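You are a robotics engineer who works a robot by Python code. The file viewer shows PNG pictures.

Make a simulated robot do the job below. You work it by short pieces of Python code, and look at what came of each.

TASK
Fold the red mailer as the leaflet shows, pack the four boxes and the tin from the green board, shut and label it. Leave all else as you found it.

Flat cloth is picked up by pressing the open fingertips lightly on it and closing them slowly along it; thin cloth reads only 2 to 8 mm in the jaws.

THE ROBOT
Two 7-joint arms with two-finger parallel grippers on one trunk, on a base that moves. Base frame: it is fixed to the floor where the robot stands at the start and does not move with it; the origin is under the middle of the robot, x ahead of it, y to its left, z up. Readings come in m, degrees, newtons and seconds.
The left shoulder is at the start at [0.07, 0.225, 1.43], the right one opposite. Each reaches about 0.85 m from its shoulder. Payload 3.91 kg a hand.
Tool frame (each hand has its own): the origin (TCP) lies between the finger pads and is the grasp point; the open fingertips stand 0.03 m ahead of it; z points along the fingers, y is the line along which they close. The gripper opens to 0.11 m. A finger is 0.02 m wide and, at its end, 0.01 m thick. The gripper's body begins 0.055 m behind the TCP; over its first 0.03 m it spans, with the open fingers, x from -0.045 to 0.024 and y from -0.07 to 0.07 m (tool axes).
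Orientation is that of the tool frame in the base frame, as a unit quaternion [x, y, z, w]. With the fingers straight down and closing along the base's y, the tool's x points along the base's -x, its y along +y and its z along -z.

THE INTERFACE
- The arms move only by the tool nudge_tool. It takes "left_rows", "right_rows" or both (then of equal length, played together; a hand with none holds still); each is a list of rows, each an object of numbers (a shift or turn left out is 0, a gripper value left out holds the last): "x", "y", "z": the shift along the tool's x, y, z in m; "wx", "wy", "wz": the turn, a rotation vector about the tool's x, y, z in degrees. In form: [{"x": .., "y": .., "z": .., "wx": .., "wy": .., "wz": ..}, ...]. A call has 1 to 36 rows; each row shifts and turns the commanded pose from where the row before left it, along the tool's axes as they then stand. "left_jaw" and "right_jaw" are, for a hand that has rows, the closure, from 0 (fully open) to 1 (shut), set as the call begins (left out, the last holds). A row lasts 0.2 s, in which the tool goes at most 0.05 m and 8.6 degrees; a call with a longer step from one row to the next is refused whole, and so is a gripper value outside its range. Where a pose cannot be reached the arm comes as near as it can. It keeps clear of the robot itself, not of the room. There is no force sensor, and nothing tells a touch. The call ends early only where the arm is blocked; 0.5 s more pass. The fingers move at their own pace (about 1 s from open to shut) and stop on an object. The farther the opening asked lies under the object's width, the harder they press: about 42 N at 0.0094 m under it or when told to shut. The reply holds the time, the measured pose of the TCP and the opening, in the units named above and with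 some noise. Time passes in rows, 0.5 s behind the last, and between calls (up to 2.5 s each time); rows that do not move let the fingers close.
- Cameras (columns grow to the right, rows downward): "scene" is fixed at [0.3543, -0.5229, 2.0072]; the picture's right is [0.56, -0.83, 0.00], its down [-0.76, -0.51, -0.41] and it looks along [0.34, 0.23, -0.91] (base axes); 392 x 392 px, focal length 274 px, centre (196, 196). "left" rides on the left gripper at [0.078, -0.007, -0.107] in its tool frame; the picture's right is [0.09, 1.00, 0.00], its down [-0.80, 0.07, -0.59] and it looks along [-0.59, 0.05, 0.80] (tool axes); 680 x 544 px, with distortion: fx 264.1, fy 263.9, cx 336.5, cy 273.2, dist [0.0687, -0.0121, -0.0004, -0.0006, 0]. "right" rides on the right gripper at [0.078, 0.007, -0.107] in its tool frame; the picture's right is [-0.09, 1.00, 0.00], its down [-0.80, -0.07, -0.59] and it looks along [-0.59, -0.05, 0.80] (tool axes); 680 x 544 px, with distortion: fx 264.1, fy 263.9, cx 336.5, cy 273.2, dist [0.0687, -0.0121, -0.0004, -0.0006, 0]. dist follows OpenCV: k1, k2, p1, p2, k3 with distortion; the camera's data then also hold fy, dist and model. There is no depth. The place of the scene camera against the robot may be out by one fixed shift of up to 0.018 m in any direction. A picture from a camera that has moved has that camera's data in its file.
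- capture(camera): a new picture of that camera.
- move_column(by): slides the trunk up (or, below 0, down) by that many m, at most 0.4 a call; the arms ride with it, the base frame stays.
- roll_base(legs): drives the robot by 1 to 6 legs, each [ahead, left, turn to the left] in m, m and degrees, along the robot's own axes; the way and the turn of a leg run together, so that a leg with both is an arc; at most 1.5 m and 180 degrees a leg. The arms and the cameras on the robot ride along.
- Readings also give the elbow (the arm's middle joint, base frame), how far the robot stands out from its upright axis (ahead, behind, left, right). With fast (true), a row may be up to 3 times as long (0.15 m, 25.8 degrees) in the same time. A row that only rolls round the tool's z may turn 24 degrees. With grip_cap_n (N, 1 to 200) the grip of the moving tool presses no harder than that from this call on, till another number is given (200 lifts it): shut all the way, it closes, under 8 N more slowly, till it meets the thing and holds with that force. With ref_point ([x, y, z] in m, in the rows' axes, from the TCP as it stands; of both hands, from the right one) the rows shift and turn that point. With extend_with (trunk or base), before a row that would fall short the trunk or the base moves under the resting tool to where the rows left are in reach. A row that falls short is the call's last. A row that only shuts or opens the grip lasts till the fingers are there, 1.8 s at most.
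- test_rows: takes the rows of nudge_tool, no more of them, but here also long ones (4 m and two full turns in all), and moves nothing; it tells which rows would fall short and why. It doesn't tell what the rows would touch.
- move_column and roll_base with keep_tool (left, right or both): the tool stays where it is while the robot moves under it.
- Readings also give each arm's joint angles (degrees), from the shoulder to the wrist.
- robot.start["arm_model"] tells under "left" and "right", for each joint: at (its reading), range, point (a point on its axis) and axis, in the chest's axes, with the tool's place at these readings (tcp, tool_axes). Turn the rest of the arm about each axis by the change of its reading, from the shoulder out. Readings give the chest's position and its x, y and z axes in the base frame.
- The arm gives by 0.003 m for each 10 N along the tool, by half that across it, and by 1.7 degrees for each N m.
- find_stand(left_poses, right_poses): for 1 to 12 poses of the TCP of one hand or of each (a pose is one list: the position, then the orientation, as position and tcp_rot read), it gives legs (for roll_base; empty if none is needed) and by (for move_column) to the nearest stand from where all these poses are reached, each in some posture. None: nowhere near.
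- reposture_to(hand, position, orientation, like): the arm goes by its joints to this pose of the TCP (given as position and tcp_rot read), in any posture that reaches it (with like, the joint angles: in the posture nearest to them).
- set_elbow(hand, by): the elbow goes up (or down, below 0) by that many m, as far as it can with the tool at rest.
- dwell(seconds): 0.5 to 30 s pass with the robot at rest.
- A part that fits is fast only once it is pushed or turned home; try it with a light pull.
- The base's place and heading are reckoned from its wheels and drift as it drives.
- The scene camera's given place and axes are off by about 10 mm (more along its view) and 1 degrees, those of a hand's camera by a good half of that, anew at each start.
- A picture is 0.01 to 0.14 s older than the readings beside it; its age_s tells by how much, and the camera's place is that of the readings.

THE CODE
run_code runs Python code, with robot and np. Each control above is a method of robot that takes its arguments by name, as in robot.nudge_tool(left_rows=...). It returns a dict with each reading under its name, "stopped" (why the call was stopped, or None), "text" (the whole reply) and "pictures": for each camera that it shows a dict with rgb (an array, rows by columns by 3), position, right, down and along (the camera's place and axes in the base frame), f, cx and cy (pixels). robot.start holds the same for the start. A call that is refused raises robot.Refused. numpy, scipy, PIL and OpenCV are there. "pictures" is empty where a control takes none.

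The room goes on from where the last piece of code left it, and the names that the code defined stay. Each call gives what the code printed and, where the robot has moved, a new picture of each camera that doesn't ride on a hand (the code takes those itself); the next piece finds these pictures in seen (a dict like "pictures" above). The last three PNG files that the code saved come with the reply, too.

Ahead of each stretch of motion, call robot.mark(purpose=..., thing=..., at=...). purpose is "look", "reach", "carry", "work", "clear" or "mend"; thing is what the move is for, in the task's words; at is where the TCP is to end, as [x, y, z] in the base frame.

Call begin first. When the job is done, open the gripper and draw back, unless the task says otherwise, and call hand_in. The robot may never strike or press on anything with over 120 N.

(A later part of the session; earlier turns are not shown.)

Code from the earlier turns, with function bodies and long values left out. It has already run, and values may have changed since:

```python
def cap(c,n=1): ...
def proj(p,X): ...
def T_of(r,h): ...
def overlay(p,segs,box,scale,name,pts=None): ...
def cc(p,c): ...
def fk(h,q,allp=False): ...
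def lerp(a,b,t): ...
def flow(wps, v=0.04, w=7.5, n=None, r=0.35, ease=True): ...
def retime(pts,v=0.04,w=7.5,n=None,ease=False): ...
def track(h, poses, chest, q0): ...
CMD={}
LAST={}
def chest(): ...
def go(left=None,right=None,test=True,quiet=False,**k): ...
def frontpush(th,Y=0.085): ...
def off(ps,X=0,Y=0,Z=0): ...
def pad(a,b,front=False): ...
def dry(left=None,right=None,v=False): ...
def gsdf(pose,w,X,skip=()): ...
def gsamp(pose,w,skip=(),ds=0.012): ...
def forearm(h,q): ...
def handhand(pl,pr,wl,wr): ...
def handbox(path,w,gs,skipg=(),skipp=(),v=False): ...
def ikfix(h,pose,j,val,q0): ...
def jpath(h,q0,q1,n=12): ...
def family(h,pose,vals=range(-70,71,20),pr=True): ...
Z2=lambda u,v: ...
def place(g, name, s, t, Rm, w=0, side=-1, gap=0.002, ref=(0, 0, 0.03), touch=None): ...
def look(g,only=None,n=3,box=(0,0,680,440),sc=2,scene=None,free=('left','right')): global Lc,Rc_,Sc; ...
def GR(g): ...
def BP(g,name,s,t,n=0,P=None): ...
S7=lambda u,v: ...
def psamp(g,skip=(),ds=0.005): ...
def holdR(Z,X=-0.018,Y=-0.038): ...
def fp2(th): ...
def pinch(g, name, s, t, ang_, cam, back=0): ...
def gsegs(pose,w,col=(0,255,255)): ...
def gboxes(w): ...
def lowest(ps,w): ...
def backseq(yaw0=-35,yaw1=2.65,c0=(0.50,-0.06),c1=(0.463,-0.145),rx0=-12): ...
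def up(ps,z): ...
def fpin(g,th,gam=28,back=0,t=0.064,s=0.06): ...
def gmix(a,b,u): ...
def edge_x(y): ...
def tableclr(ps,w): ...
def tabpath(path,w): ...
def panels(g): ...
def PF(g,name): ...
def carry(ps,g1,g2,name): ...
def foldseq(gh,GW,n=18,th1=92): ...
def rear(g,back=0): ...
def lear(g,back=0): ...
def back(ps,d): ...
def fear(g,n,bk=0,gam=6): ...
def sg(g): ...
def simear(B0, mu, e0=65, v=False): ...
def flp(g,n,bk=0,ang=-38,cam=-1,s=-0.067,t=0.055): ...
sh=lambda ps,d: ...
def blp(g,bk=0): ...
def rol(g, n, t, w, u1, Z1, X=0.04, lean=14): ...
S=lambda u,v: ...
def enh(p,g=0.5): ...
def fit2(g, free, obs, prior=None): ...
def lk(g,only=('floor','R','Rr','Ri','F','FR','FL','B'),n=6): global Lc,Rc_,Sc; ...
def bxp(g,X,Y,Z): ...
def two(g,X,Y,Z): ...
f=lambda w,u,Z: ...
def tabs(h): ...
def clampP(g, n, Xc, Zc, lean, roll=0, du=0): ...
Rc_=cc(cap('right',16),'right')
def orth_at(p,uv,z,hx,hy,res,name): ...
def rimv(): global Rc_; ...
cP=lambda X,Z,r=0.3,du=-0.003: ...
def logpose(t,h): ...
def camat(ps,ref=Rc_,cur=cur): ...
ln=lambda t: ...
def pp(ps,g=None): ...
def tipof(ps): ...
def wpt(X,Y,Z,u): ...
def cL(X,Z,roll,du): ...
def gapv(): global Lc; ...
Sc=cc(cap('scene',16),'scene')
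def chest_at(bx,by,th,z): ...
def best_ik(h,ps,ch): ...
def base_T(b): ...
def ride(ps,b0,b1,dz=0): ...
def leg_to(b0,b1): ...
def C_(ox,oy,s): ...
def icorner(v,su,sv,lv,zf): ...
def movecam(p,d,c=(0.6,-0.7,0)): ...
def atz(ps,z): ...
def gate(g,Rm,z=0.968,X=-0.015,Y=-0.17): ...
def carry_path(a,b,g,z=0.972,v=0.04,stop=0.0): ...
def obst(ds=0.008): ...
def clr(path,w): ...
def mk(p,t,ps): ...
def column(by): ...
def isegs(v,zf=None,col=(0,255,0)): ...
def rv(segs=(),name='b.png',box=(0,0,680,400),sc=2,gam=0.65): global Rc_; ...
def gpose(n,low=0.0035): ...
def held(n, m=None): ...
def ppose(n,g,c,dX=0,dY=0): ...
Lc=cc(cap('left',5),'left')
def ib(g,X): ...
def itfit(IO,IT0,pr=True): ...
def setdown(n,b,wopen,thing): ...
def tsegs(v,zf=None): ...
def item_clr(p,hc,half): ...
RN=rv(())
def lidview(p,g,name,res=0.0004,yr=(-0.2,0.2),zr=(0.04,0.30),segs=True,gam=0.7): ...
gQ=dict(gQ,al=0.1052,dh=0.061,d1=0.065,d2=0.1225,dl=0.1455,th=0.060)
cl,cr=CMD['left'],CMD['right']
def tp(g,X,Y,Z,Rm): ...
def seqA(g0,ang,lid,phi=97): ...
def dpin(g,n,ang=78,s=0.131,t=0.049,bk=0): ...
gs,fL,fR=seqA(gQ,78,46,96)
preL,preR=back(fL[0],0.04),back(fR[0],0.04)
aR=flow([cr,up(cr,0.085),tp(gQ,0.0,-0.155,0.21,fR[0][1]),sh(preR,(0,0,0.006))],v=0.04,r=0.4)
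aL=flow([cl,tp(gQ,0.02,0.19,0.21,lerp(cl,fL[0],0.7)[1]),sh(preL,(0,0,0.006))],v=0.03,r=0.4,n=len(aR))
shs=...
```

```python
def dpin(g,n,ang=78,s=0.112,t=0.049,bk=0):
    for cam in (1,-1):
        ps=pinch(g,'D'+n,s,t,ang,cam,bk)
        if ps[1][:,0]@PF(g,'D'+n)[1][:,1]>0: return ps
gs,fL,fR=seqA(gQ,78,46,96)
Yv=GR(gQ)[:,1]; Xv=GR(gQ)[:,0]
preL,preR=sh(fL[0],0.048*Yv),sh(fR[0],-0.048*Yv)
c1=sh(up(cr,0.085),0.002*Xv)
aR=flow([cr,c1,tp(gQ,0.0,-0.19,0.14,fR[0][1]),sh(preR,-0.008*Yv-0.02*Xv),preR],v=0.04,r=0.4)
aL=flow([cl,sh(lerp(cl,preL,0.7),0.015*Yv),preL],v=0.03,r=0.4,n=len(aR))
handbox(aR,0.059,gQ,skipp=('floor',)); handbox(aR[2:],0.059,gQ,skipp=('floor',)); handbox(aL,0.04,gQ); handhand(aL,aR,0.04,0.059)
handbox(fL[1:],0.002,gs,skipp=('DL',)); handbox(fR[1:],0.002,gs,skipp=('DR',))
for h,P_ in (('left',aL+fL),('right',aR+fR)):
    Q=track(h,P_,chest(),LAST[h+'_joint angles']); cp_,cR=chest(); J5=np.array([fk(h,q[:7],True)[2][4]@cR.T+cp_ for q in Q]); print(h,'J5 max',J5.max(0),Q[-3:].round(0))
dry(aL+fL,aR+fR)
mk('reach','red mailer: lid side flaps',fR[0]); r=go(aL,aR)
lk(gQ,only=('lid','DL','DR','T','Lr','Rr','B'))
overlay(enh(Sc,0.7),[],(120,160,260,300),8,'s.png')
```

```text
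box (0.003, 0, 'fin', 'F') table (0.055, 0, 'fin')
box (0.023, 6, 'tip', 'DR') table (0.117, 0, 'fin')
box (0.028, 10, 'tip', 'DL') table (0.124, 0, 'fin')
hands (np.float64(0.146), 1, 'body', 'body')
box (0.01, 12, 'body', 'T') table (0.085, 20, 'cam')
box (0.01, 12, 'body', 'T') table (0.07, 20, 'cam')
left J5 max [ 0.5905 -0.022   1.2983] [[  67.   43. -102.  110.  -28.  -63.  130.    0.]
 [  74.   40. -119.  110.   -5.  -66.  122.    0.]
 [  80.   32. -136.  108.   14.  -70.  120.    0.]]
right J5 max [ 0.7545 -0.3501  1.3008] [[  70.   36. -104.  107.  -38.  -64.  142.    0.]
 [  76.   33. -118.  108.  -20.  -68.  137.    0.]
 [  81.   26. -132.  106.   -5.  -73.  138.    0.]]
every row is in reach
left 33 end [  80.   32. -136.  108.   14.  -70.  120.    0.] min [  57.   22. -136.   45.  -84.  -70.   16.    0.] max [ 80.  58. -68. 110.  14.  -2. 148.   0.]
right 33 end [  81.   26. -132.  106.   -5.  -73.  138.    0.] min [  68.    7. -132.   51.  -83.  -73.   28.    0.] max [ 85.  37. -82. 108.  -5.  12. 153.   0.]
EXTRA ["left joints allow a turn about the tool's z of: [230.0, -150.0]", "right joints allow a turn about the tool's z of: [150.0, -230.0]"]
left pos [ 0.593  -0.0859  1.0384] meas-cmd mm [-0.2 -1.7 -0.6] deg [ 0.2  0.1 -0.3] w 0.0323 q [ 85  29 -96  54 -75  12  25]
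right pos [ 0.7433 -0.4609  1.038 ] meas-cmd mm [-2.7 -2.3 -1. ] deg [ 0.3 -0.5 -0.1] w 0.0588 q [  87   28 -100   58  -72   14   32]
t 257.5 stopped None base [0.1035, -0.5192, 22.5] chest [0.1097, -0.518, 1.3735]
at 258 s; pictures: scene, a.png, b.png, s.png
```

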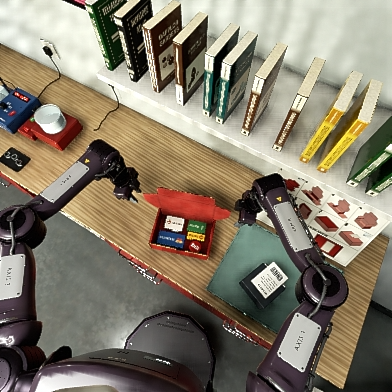

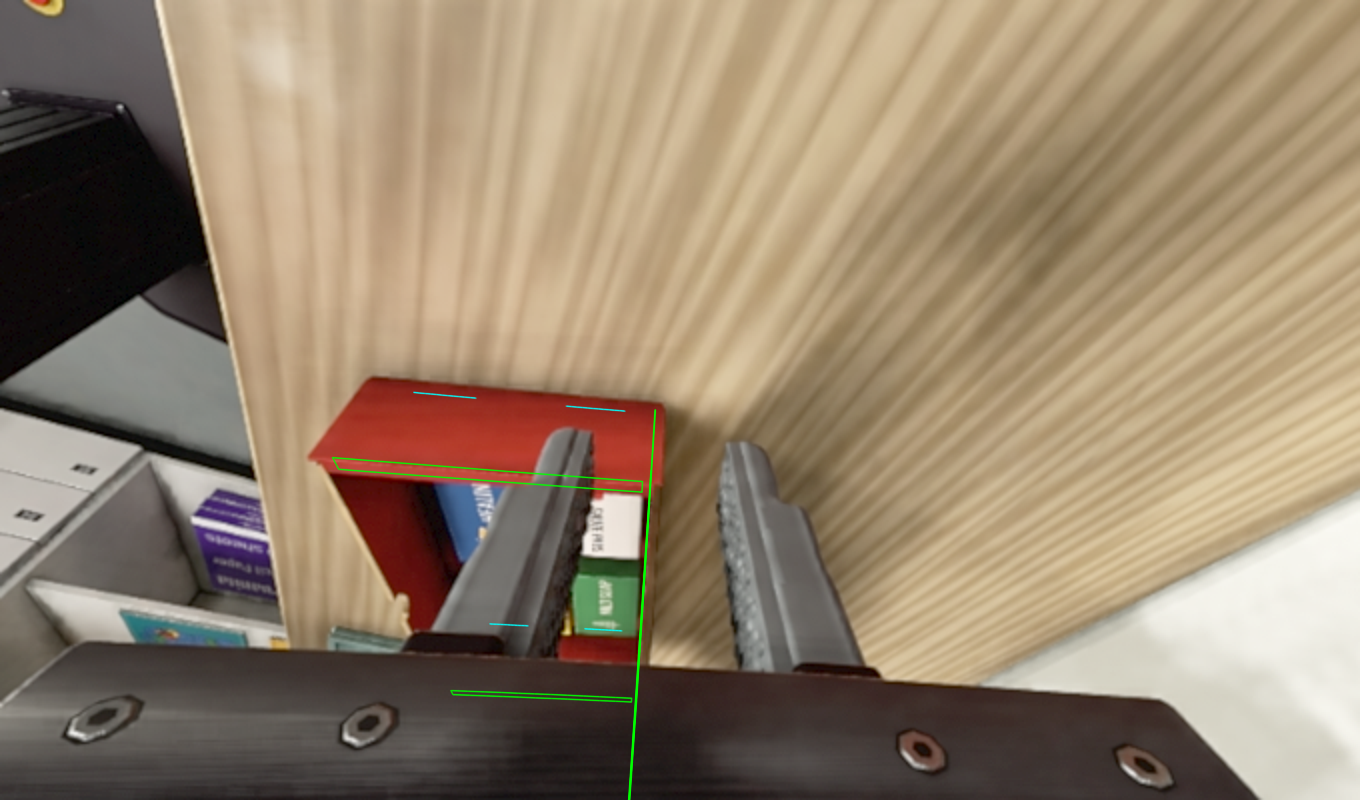

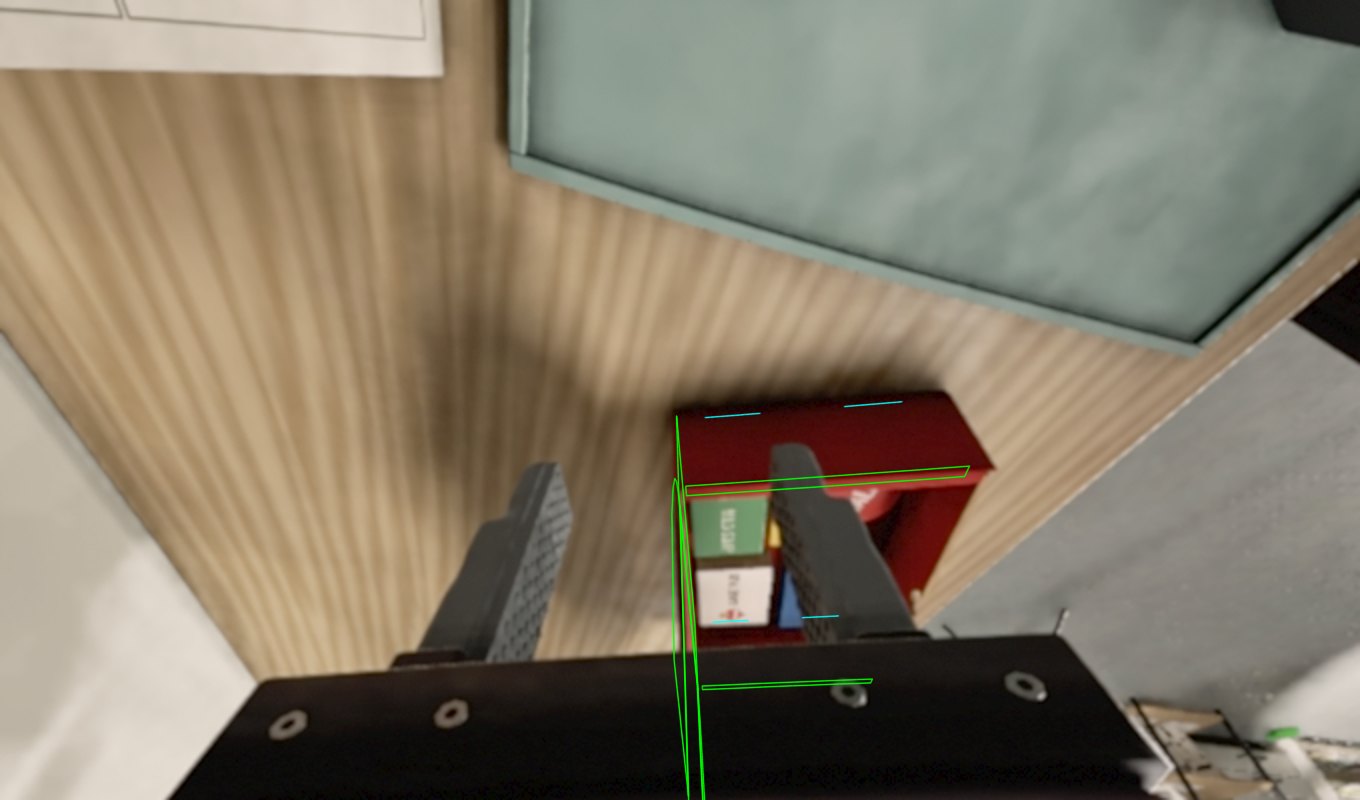

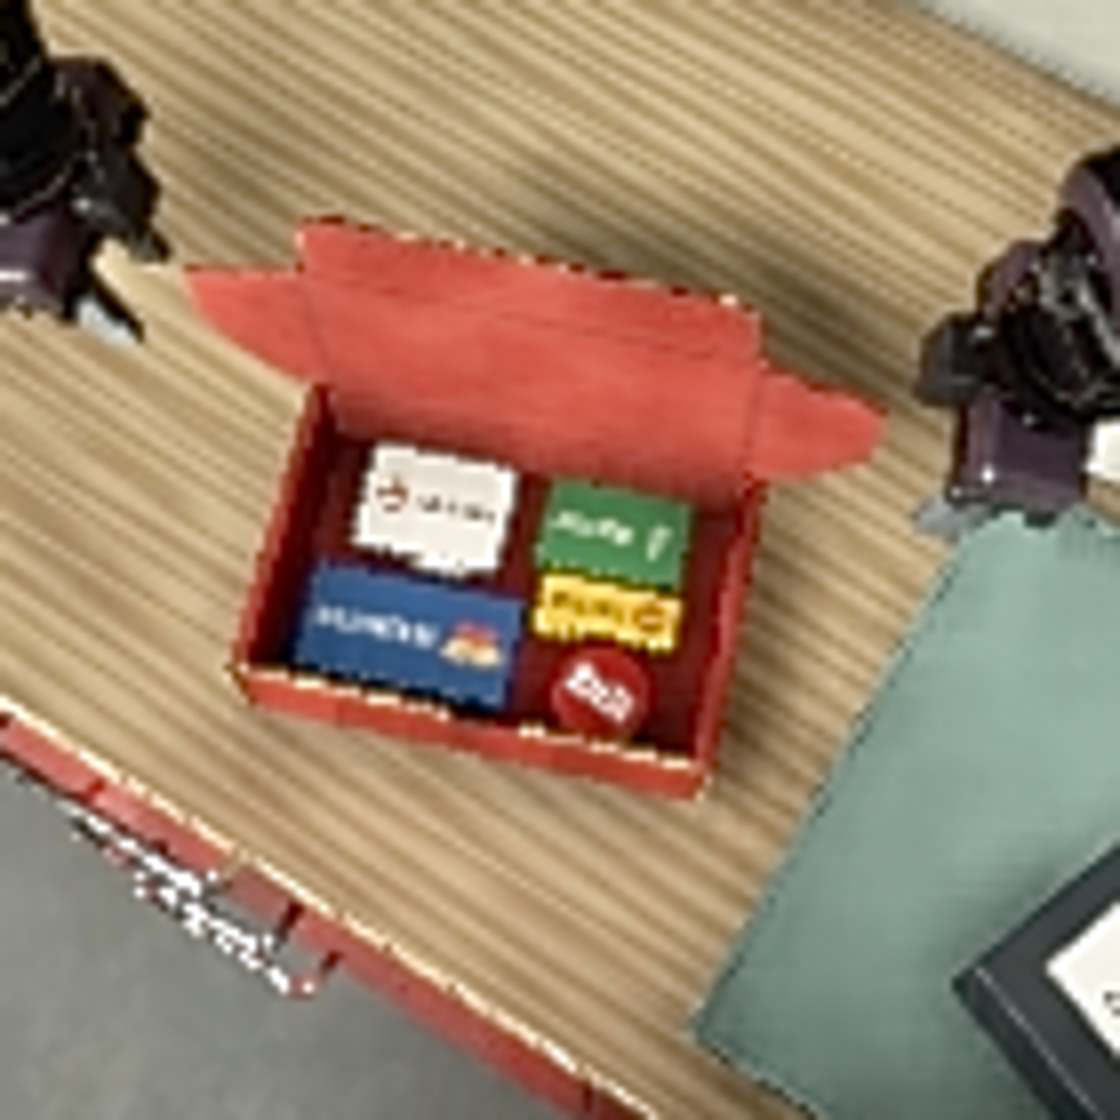

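```python
LC_,RO=Lc,Rc_
def ticks(g,n):
    S=[]
    for s,t in ((0.022,0.039),(0.042,0.052),(0.065,0.061),(0.09,0.061)):
        S.append((BP(g,'D'+n,s,t,0),BP(g,'D'+n,s,t,-0.0025),(0,255,255)))
    for X in (0.0743,0.0768): S.append((bxp(g,X,0.117*(1 if n=='L' else -1),0),bxp(g,X,0.117*(1 if n=='L' else -1),0.02),(0,255,0)))
    return S
overlay(enh(LC_,0.6),ticks(gQ,'L'),(140,175,380,345),5,'a.png'); overlay(enh(RO,0.5),ticks(gQ,'R'),(280,175,520,345),5,'b.png')
```

```text
at 258 s; pictures: a.png, b.png
```

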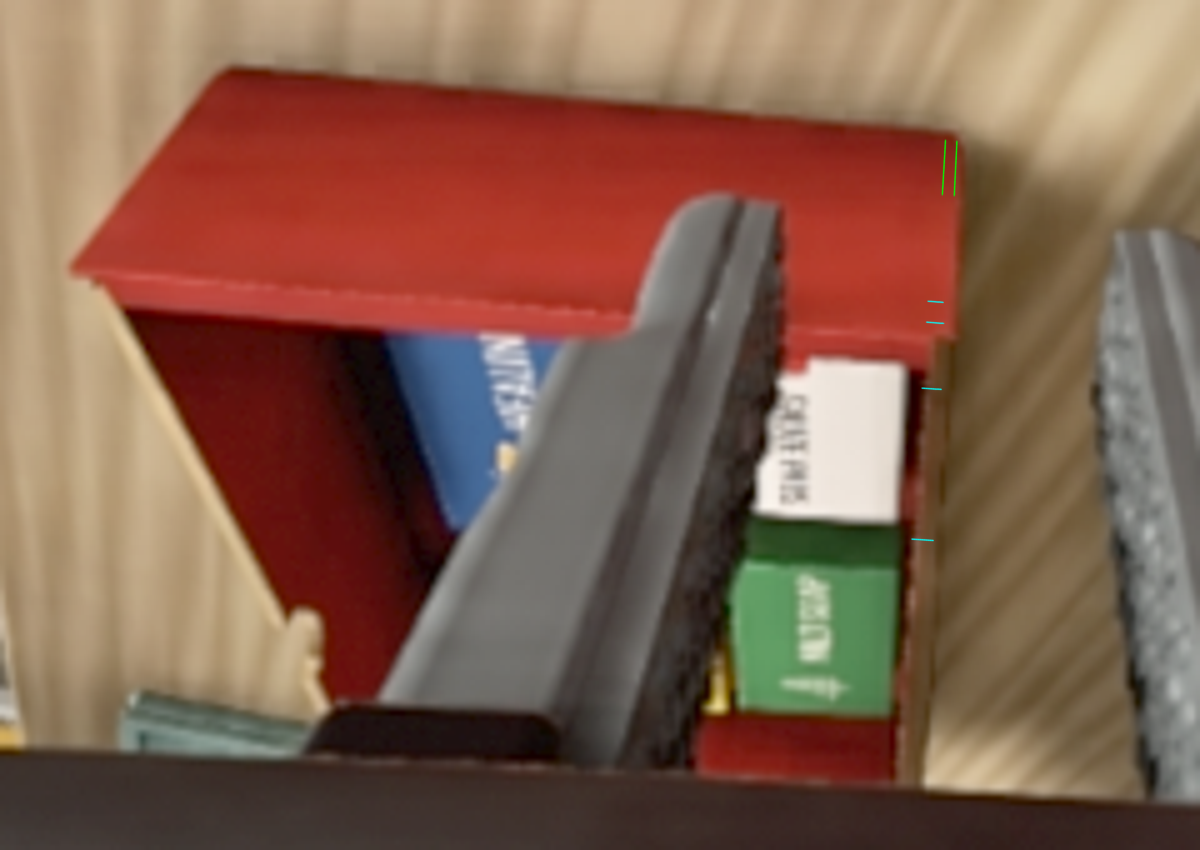

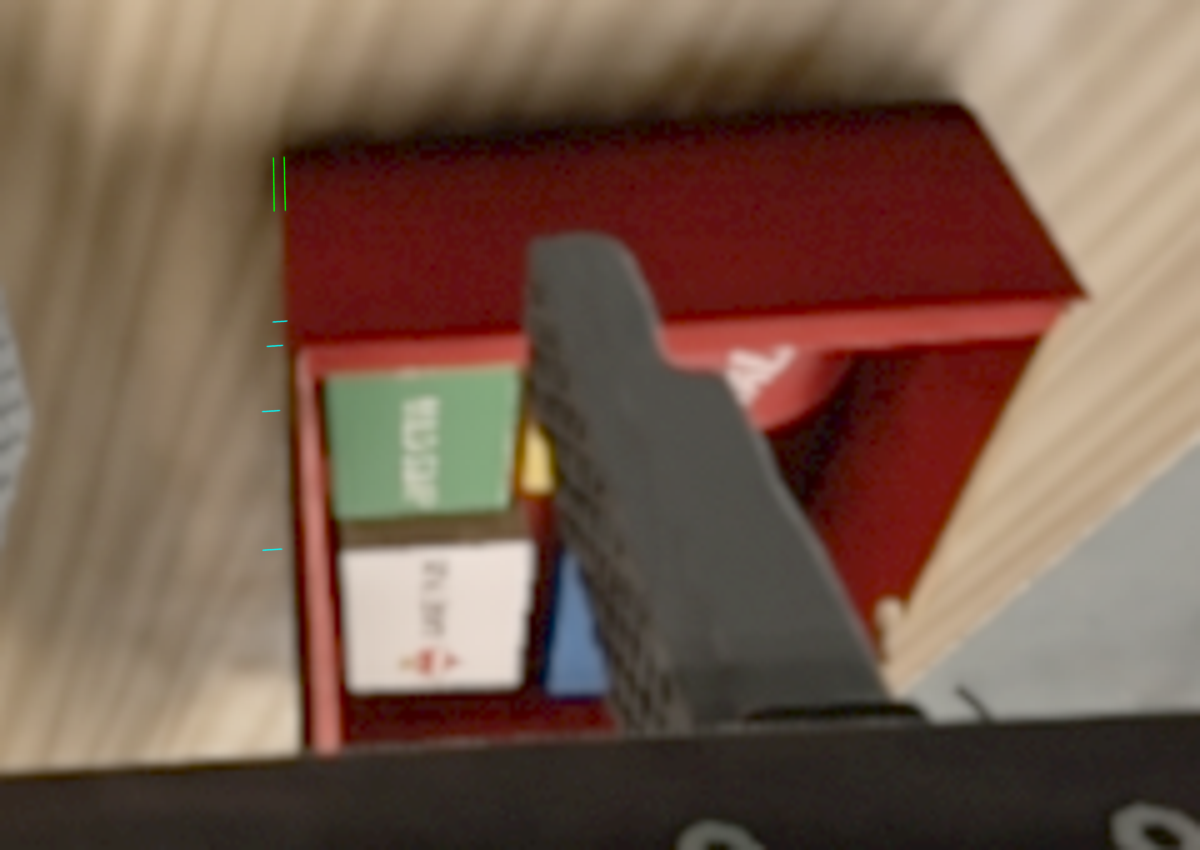

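```python
oL=0.001*Xv-np.array([-0.0005,-0.0015,-0.0007]); oR=-0.0025*Xv-np.array([-0.0027,-0.002,-0.001])
FL_=[sh(p,oL) for p in fL]; FR_=[sh(p,oR) for p in fR]
mk('reach','red mailer: lid side flaps',FR_[0])
r=go(retime([CMD['left'],FL_[0]],v=0.022,ease=True),retime([CMD['right'],FR_[0]],v=0.022,ease=True),right_jaw=1-0.032/0.11,grip_cap_n=200,quiet=True)
r=go([FL_[0]],[FR_[0]],left_jaw=1.0,right_jaw=1.0)
lk(gQ,only=('lid','DL','DR','T','Lr','Rr','B'))
overlay(enh(Sc,0.7),[],(120,160,260,300),8,'s.png')
```

```text
EXTRA ["left joints allow a turn about the tool's z of: [230.0, -150.0]", "right joints allow a turn about the tool's z of: [140.0, -240.0]"]
EXTRA ["left joints allow a turn about the tool's z of: [230.0, -150.0]", "right joints allow a turn about the tool's z of: [140.0, -240.0]"]
left pos [ 0.6113 -0.1274  1.0378] meas-cmd mm [-1.4 -0.6 -1.9] deg [ 0.2 -0.  -0.3] w 0.0021 q [ 87  25 -99  55 -73  14  31]
right pos [ 0.7254 -0.4149  1.0403] meas-cmd mm [-2.8 -1.7  0.3] deg [ 0.3 -0.2  0.1] w 0.0021 q [ 87  22 -99  56 -72  13  36]
t 260.0 stopped None base [0.1035, -0.5192, 22.5] chest [0.1102, -0.5174, 1.3687]
at 260 s; pictures: scene, a.png, b.png, s.png
```

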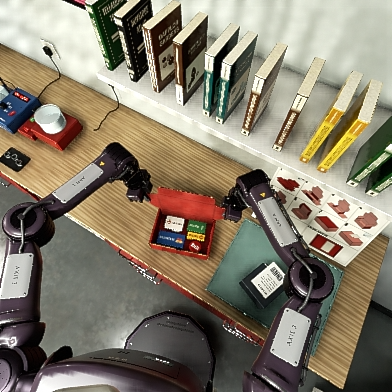

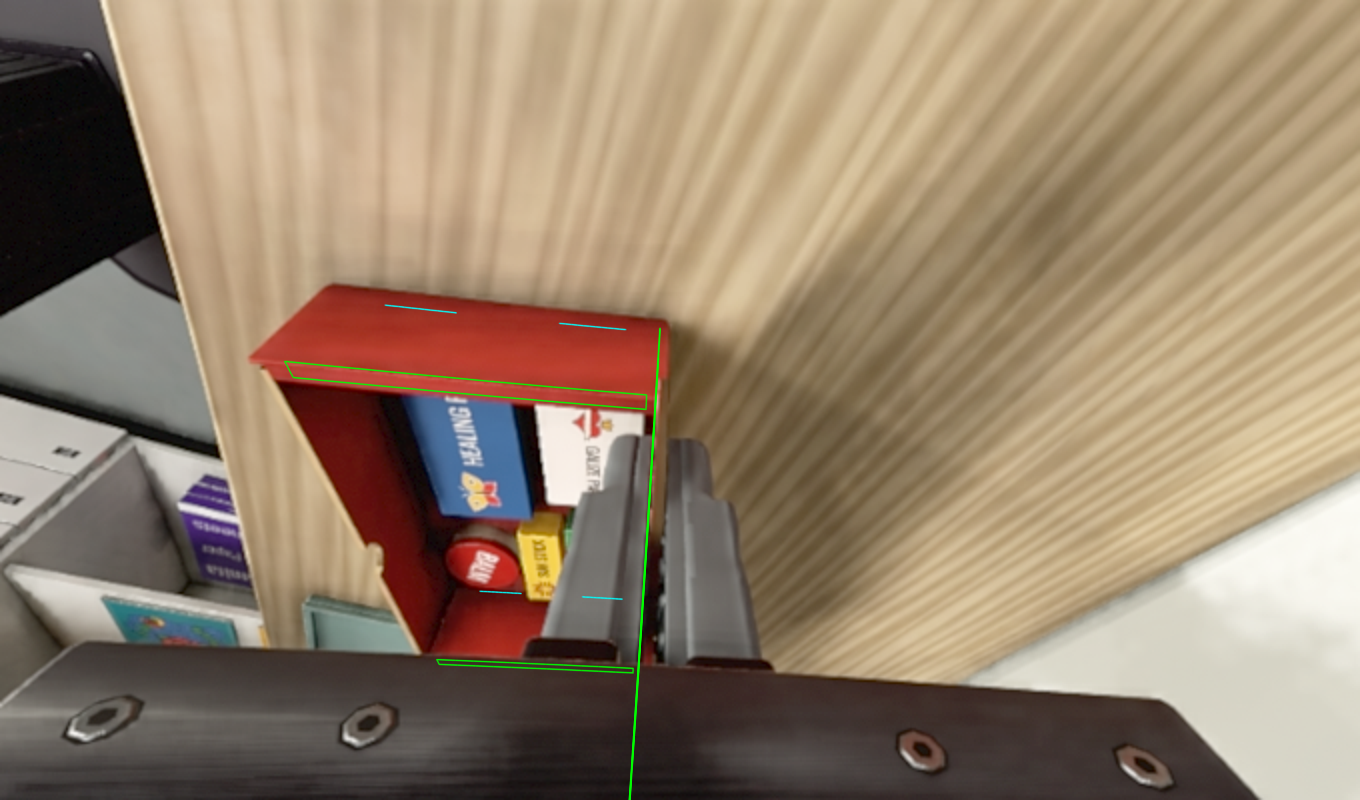

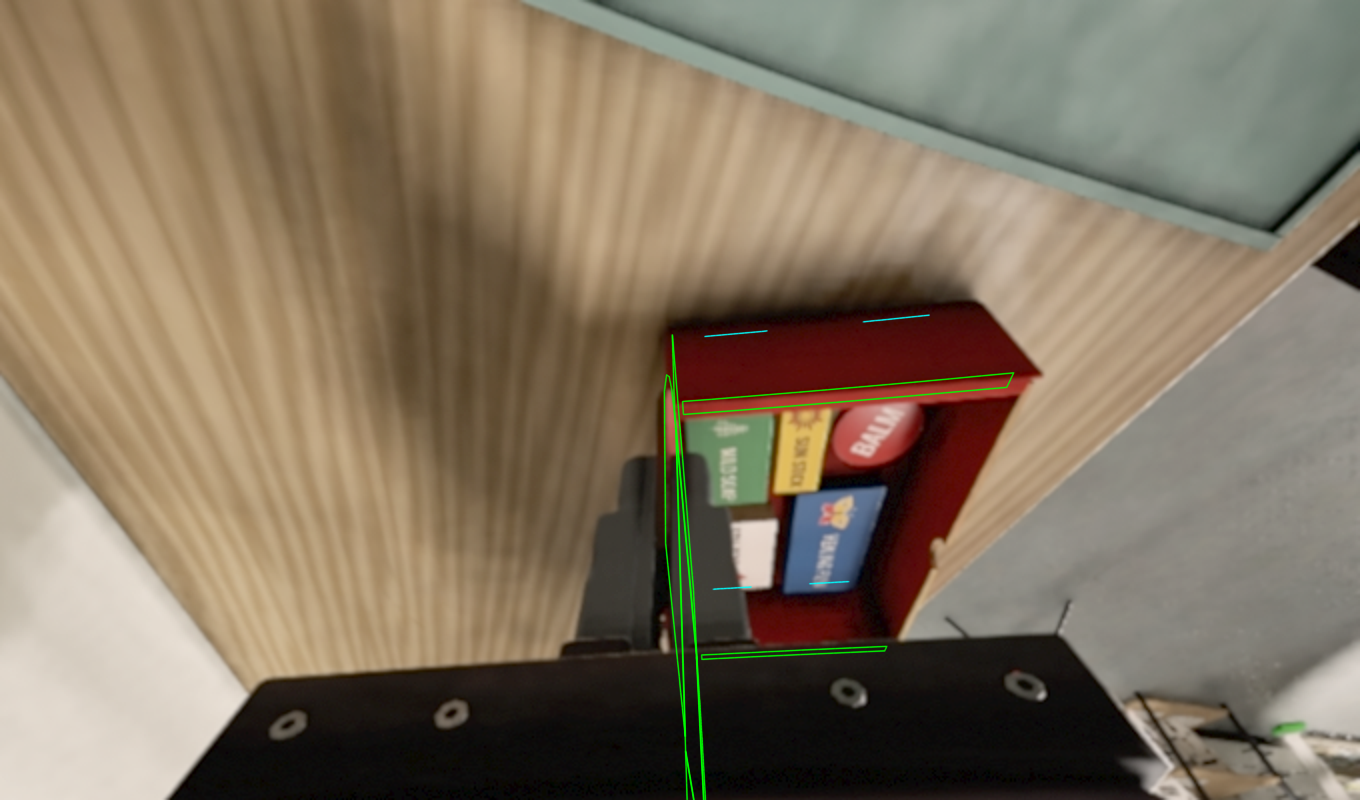

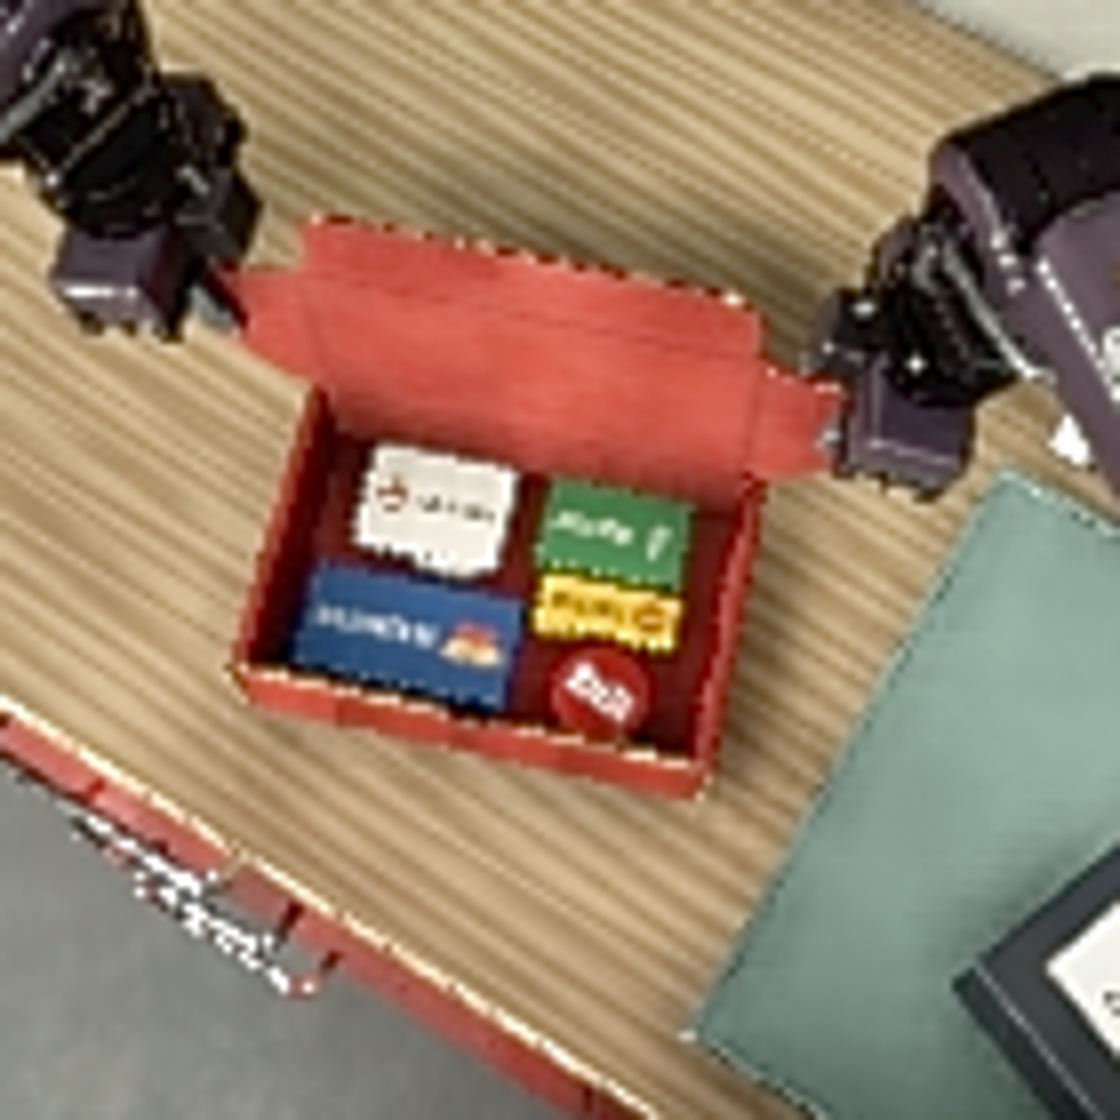

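```python
mk('work','red mailer: lid side flaps',FR_[13])
r=go(FL_[1:14],FR_[1:14])
lk(gs[12],only=('lid','DL','DR','T','Lr','Rr','B'))
overlay(enh(Sc,0.7),[],(120,160,260,300),8,'s.png')
```

```text
EXTRA ["left joints allow a turn about the tool's z of: [340.0, -30.0]", "right joints allow a turn about the tool's z of: [20.0, -350.0]"]
left pos [ 0.5866 -0.1953  1.0394] meas-cmd mm [-3.3 -0.7 -1.1] deg [ 0.2 -0.3  0.2] w 0.002 q [ 84  26 -94  80 -76 -14 149]
right pos [ 0.6617 -0.3857  1.0411] meas-cmd mm [-2.8 -5.   0.3] deg [ 0.2 -0.5 -0.6] w 0.0022 q [ 84  22 -94  78 -78 -15 152]
t 263.0 stopped None base [0.1035, -0.5192, 22.4] chest [0.11, -0.5188, 1.371]
at 263 s; pictures: scene, a.png, b.png, s.png
```

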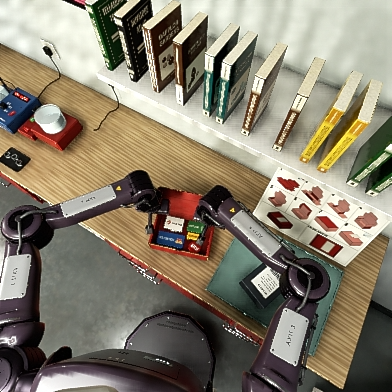

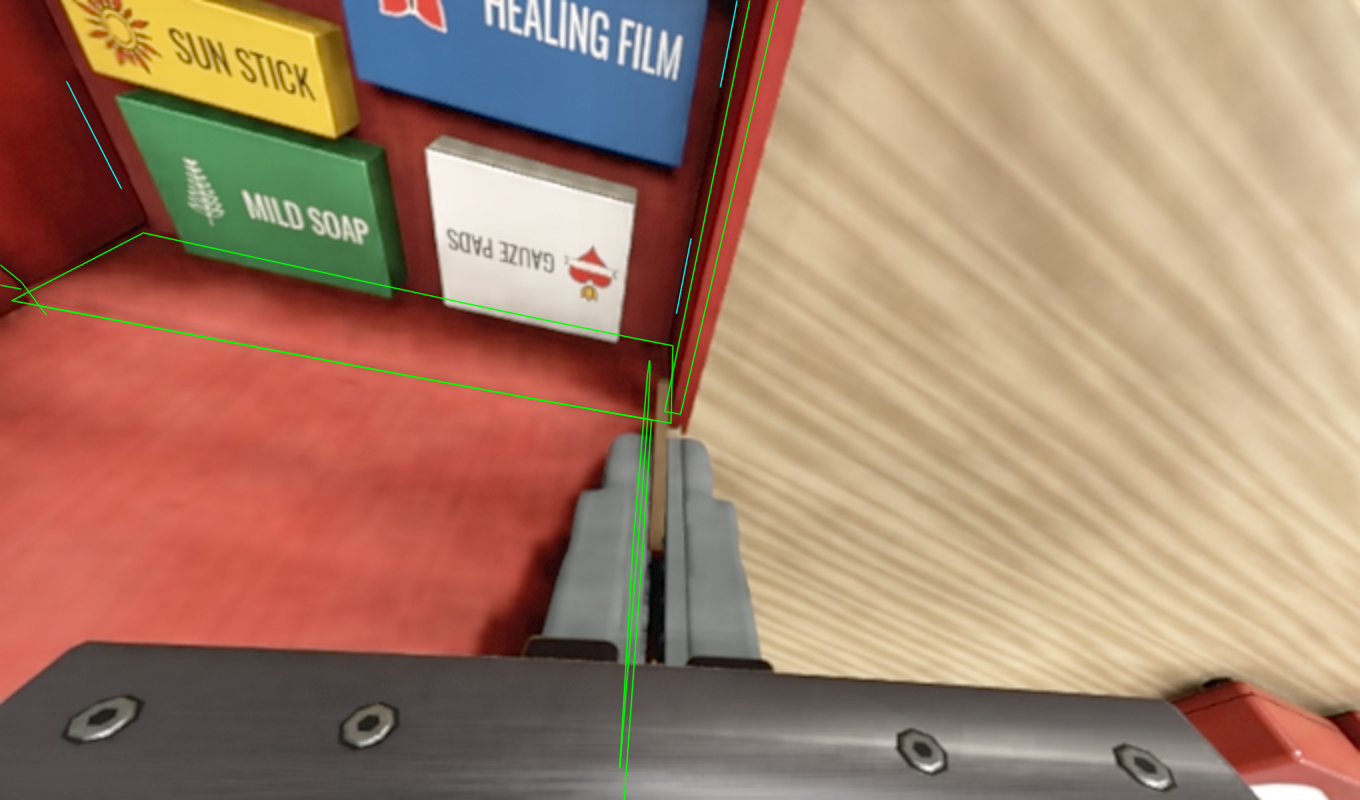

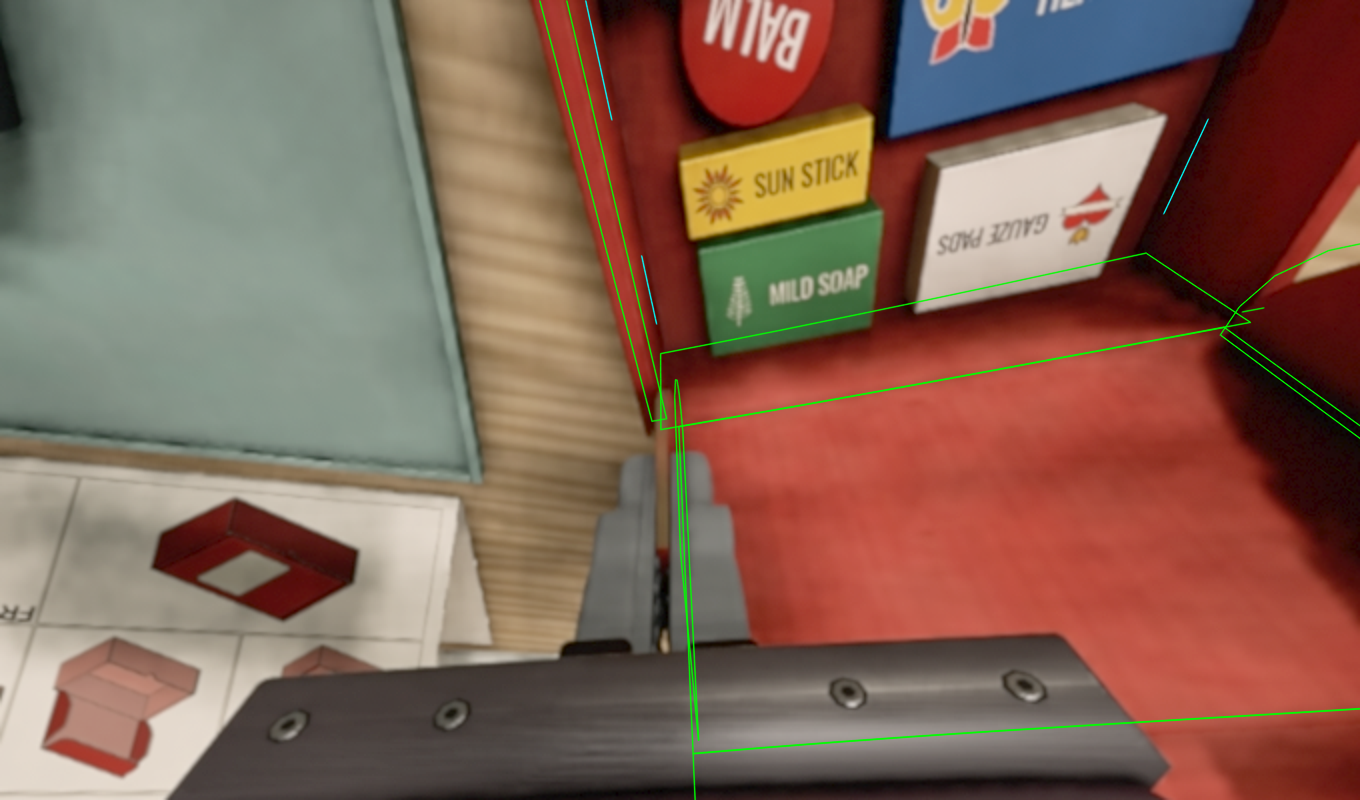

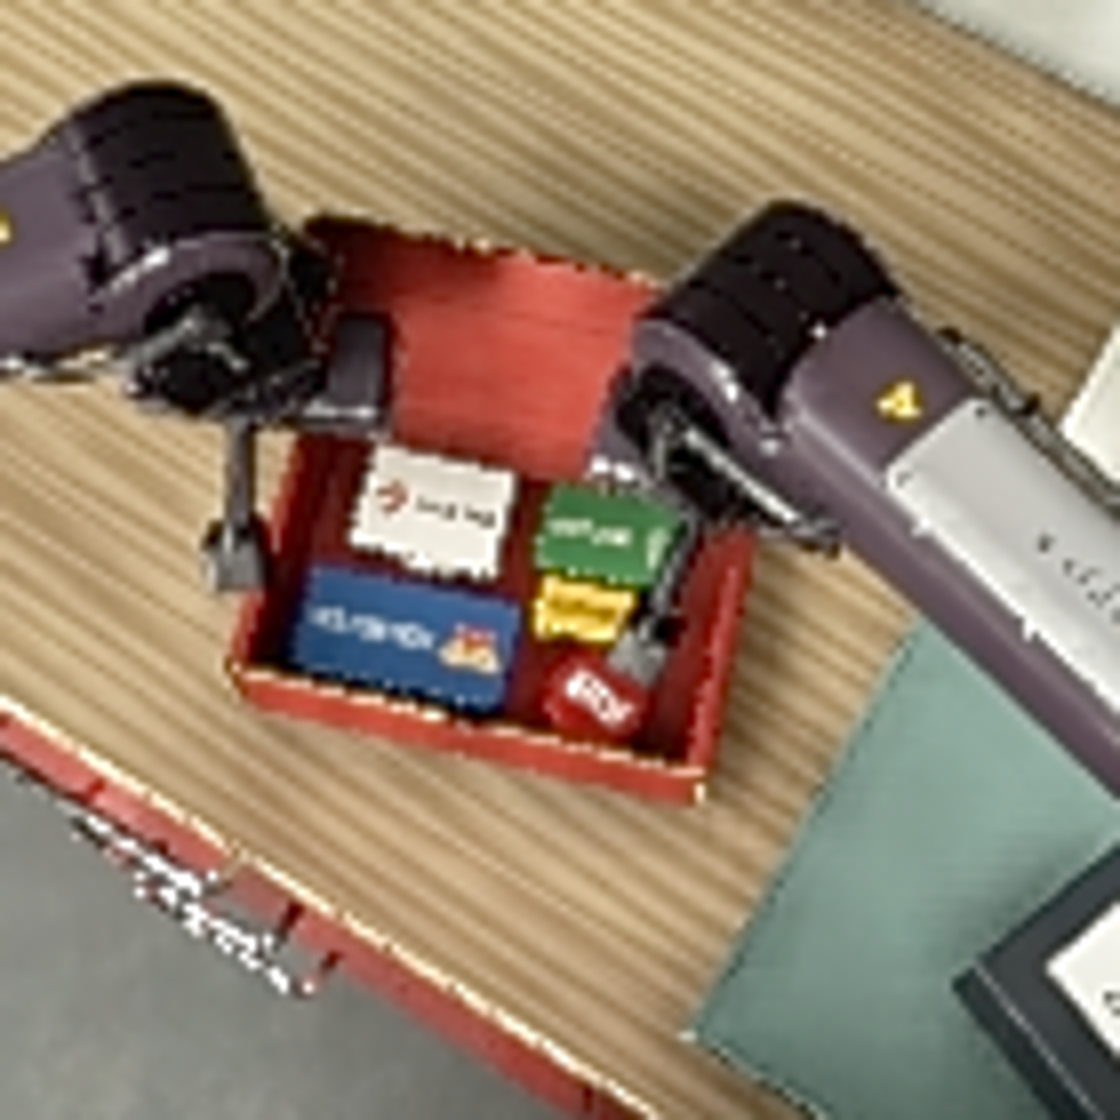

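```python
LD=cc(cap('left',12),'left'); RP=cc(cap('right',12),'right')
overlay(enh(LD,0.5),[],(295,140,375,235),11,'a.png'); overlay(enh(RP,0.5),[],(295,140,375,235),11,'b.png')
overlay(enh(RP,0.7),[],(0,220,260,460),4.5,'s.png')
print(pp(T_of(LAST,'left'),gQ)); print(pp(T_of(LAST,'right'),gQ))
```

```text
tcp [0.026 0.102 0.177] tip [0.032 0.103 0.147] z [ 0.2   0.02 -0.98] x [-0.97 -0.11 -0.2 ] y [-0.11  0.99  0.  ]
tcp [ 0.024 -0.103  0.179] tip [ 0.03  -0.104  0.149] z [ 0.2  -0.02 -0.98] x [-0.97  0.11 -0.2 ] y [ 0.12  0.99 -0.  ]
at 263 s; pictures: a.png, b.png, s.png
```

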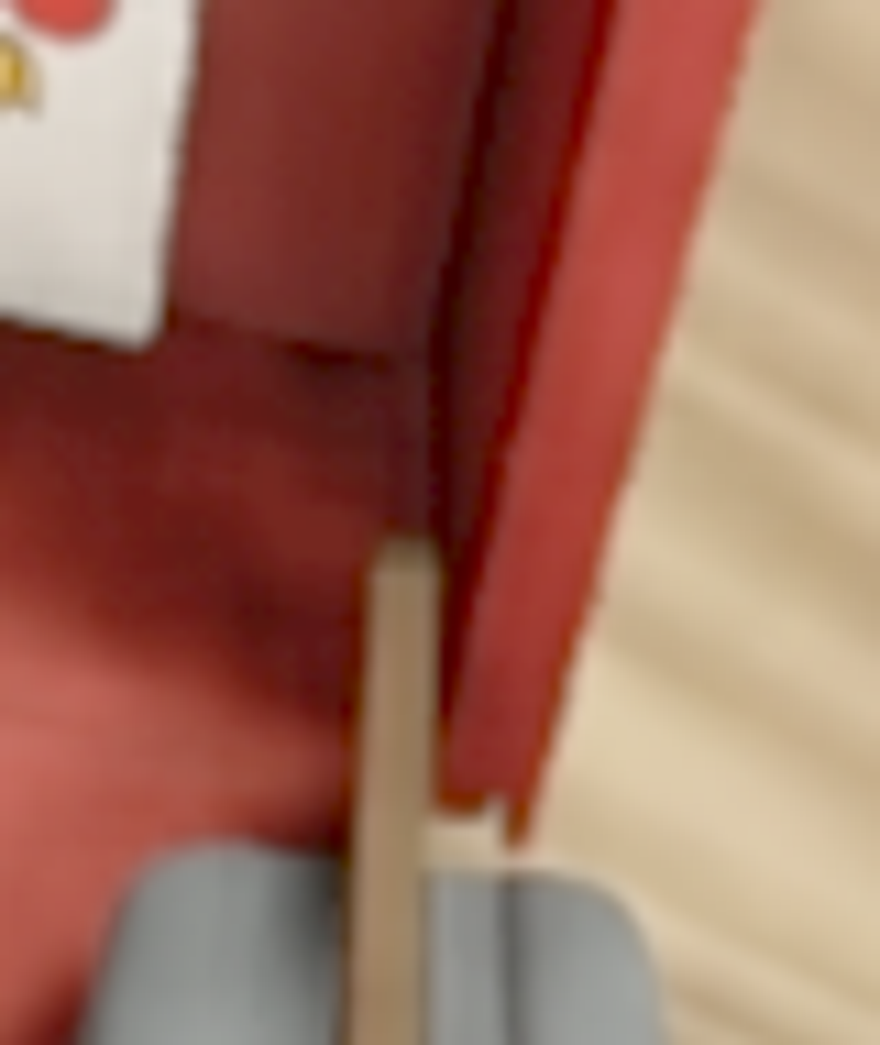

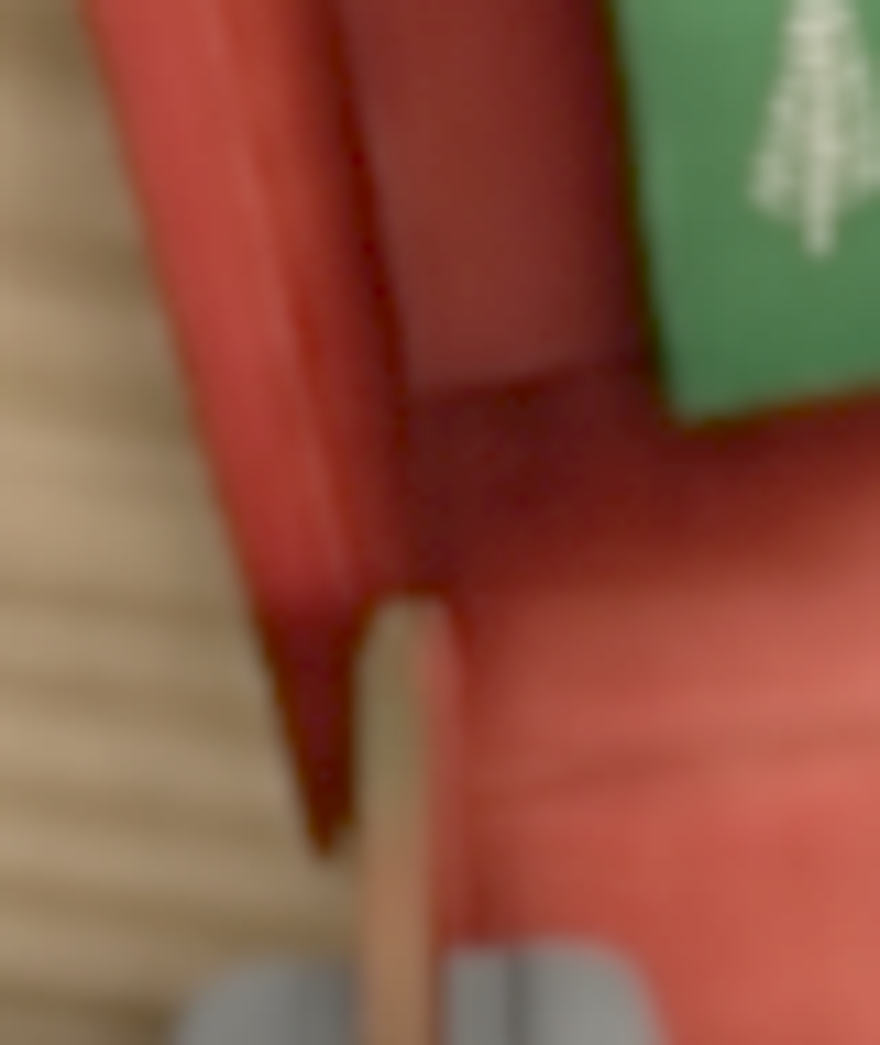

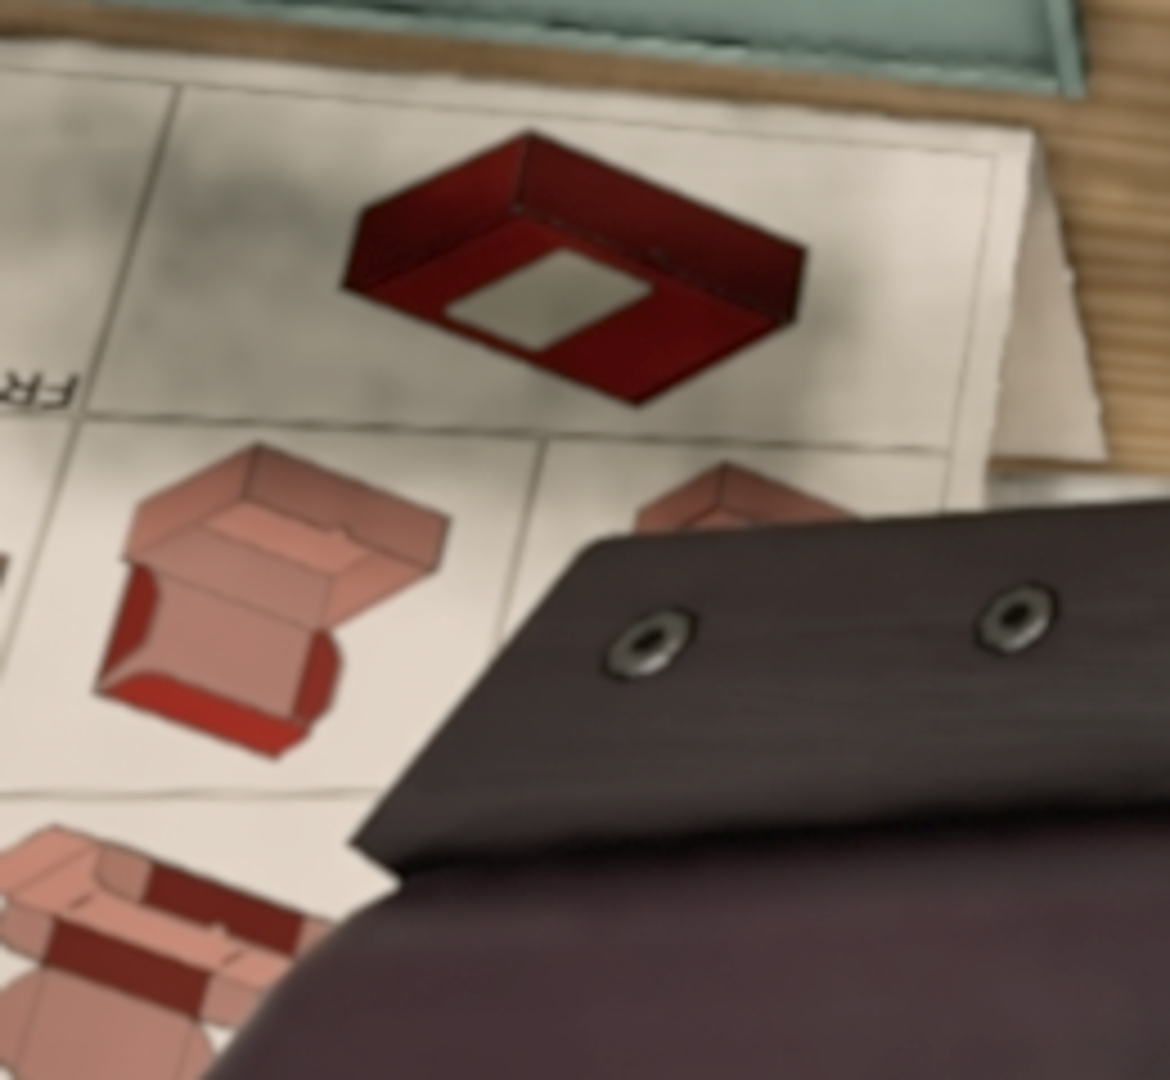

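```python
lids=[1.5,6,12,18,24,30,36,41.5,46]
gB=[dict(gQ,DL=98,DR=98,lid=l) for l in lids]
oL2=oL+0.001*Xv; oR2=oR+0.001*Xv+0.0008*Yv
bL=[sh(dpin(g,'L'),oL2) for g in gB]; bR=[sh(dpin(g,'R'),oR2) for g in gB]
dry(bL,bR)
mk('work','red mailer: lid',bR[-1])
r=go(bL[:5],bR[:5])
dl_=np.linalg.norm(T_of(LAST,'left')[0]-CMD['left'][0]); dr_=np.linalg.norm(T_of(LAST,'right')[0]-CMD['right'][0])
lk(gB[4],only=('lid','DL','DR','T','Lr','Rr','B','floor'))
overlay(enh(Sc,0.7),[],(120,160,260,300),8,'s.png')
```

```text
every row is in reach
left 9 end [  86.   29. -139.  108.   -1.  -70.  140.    0.] min [  78.   27. -139.   81.  -75.  -70.  140.    0.] max [ 86.  39. -94. 110.  -1. -16. 157.   0.]
right 9 end [  83.   22. -131.  105.  -22.  -73.  156.    0.] min [  78.   21. -131.   78.  -77.  -73.  154.    0.] max [ 83.  30. -94. 106. -22. -17. 163.   0.]
EXTRA ["left joints allow a turn about the tool's z of: [360.0, -200.0]", "right joints allow a turn about the tool's z of: [200.0, -360.0]"]
left pos [ 0.5486 -0.2124  1.0098] meas-cmd mm [-2.9 -0.3 -0.5] deg [-0.  -0.2  0.1] w 0.002 q [  79   37 -103  106  -56  -47  157]
right pos [ 0.6213 -0.3973  1.0117] meas-cmd mm [-3.2 -3.   1.1] deg [ 0.3 -0.4 -0.6] w 0.0022 q [  77   31 -100  103  -62  -49  163]
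t 264.5 stopped None base [0.1035, -0.5192, 22.5] chest [0.1083, -0.518, 1.3705]
at 264 s; pictures: scene, a.png, b.png, s.png
```

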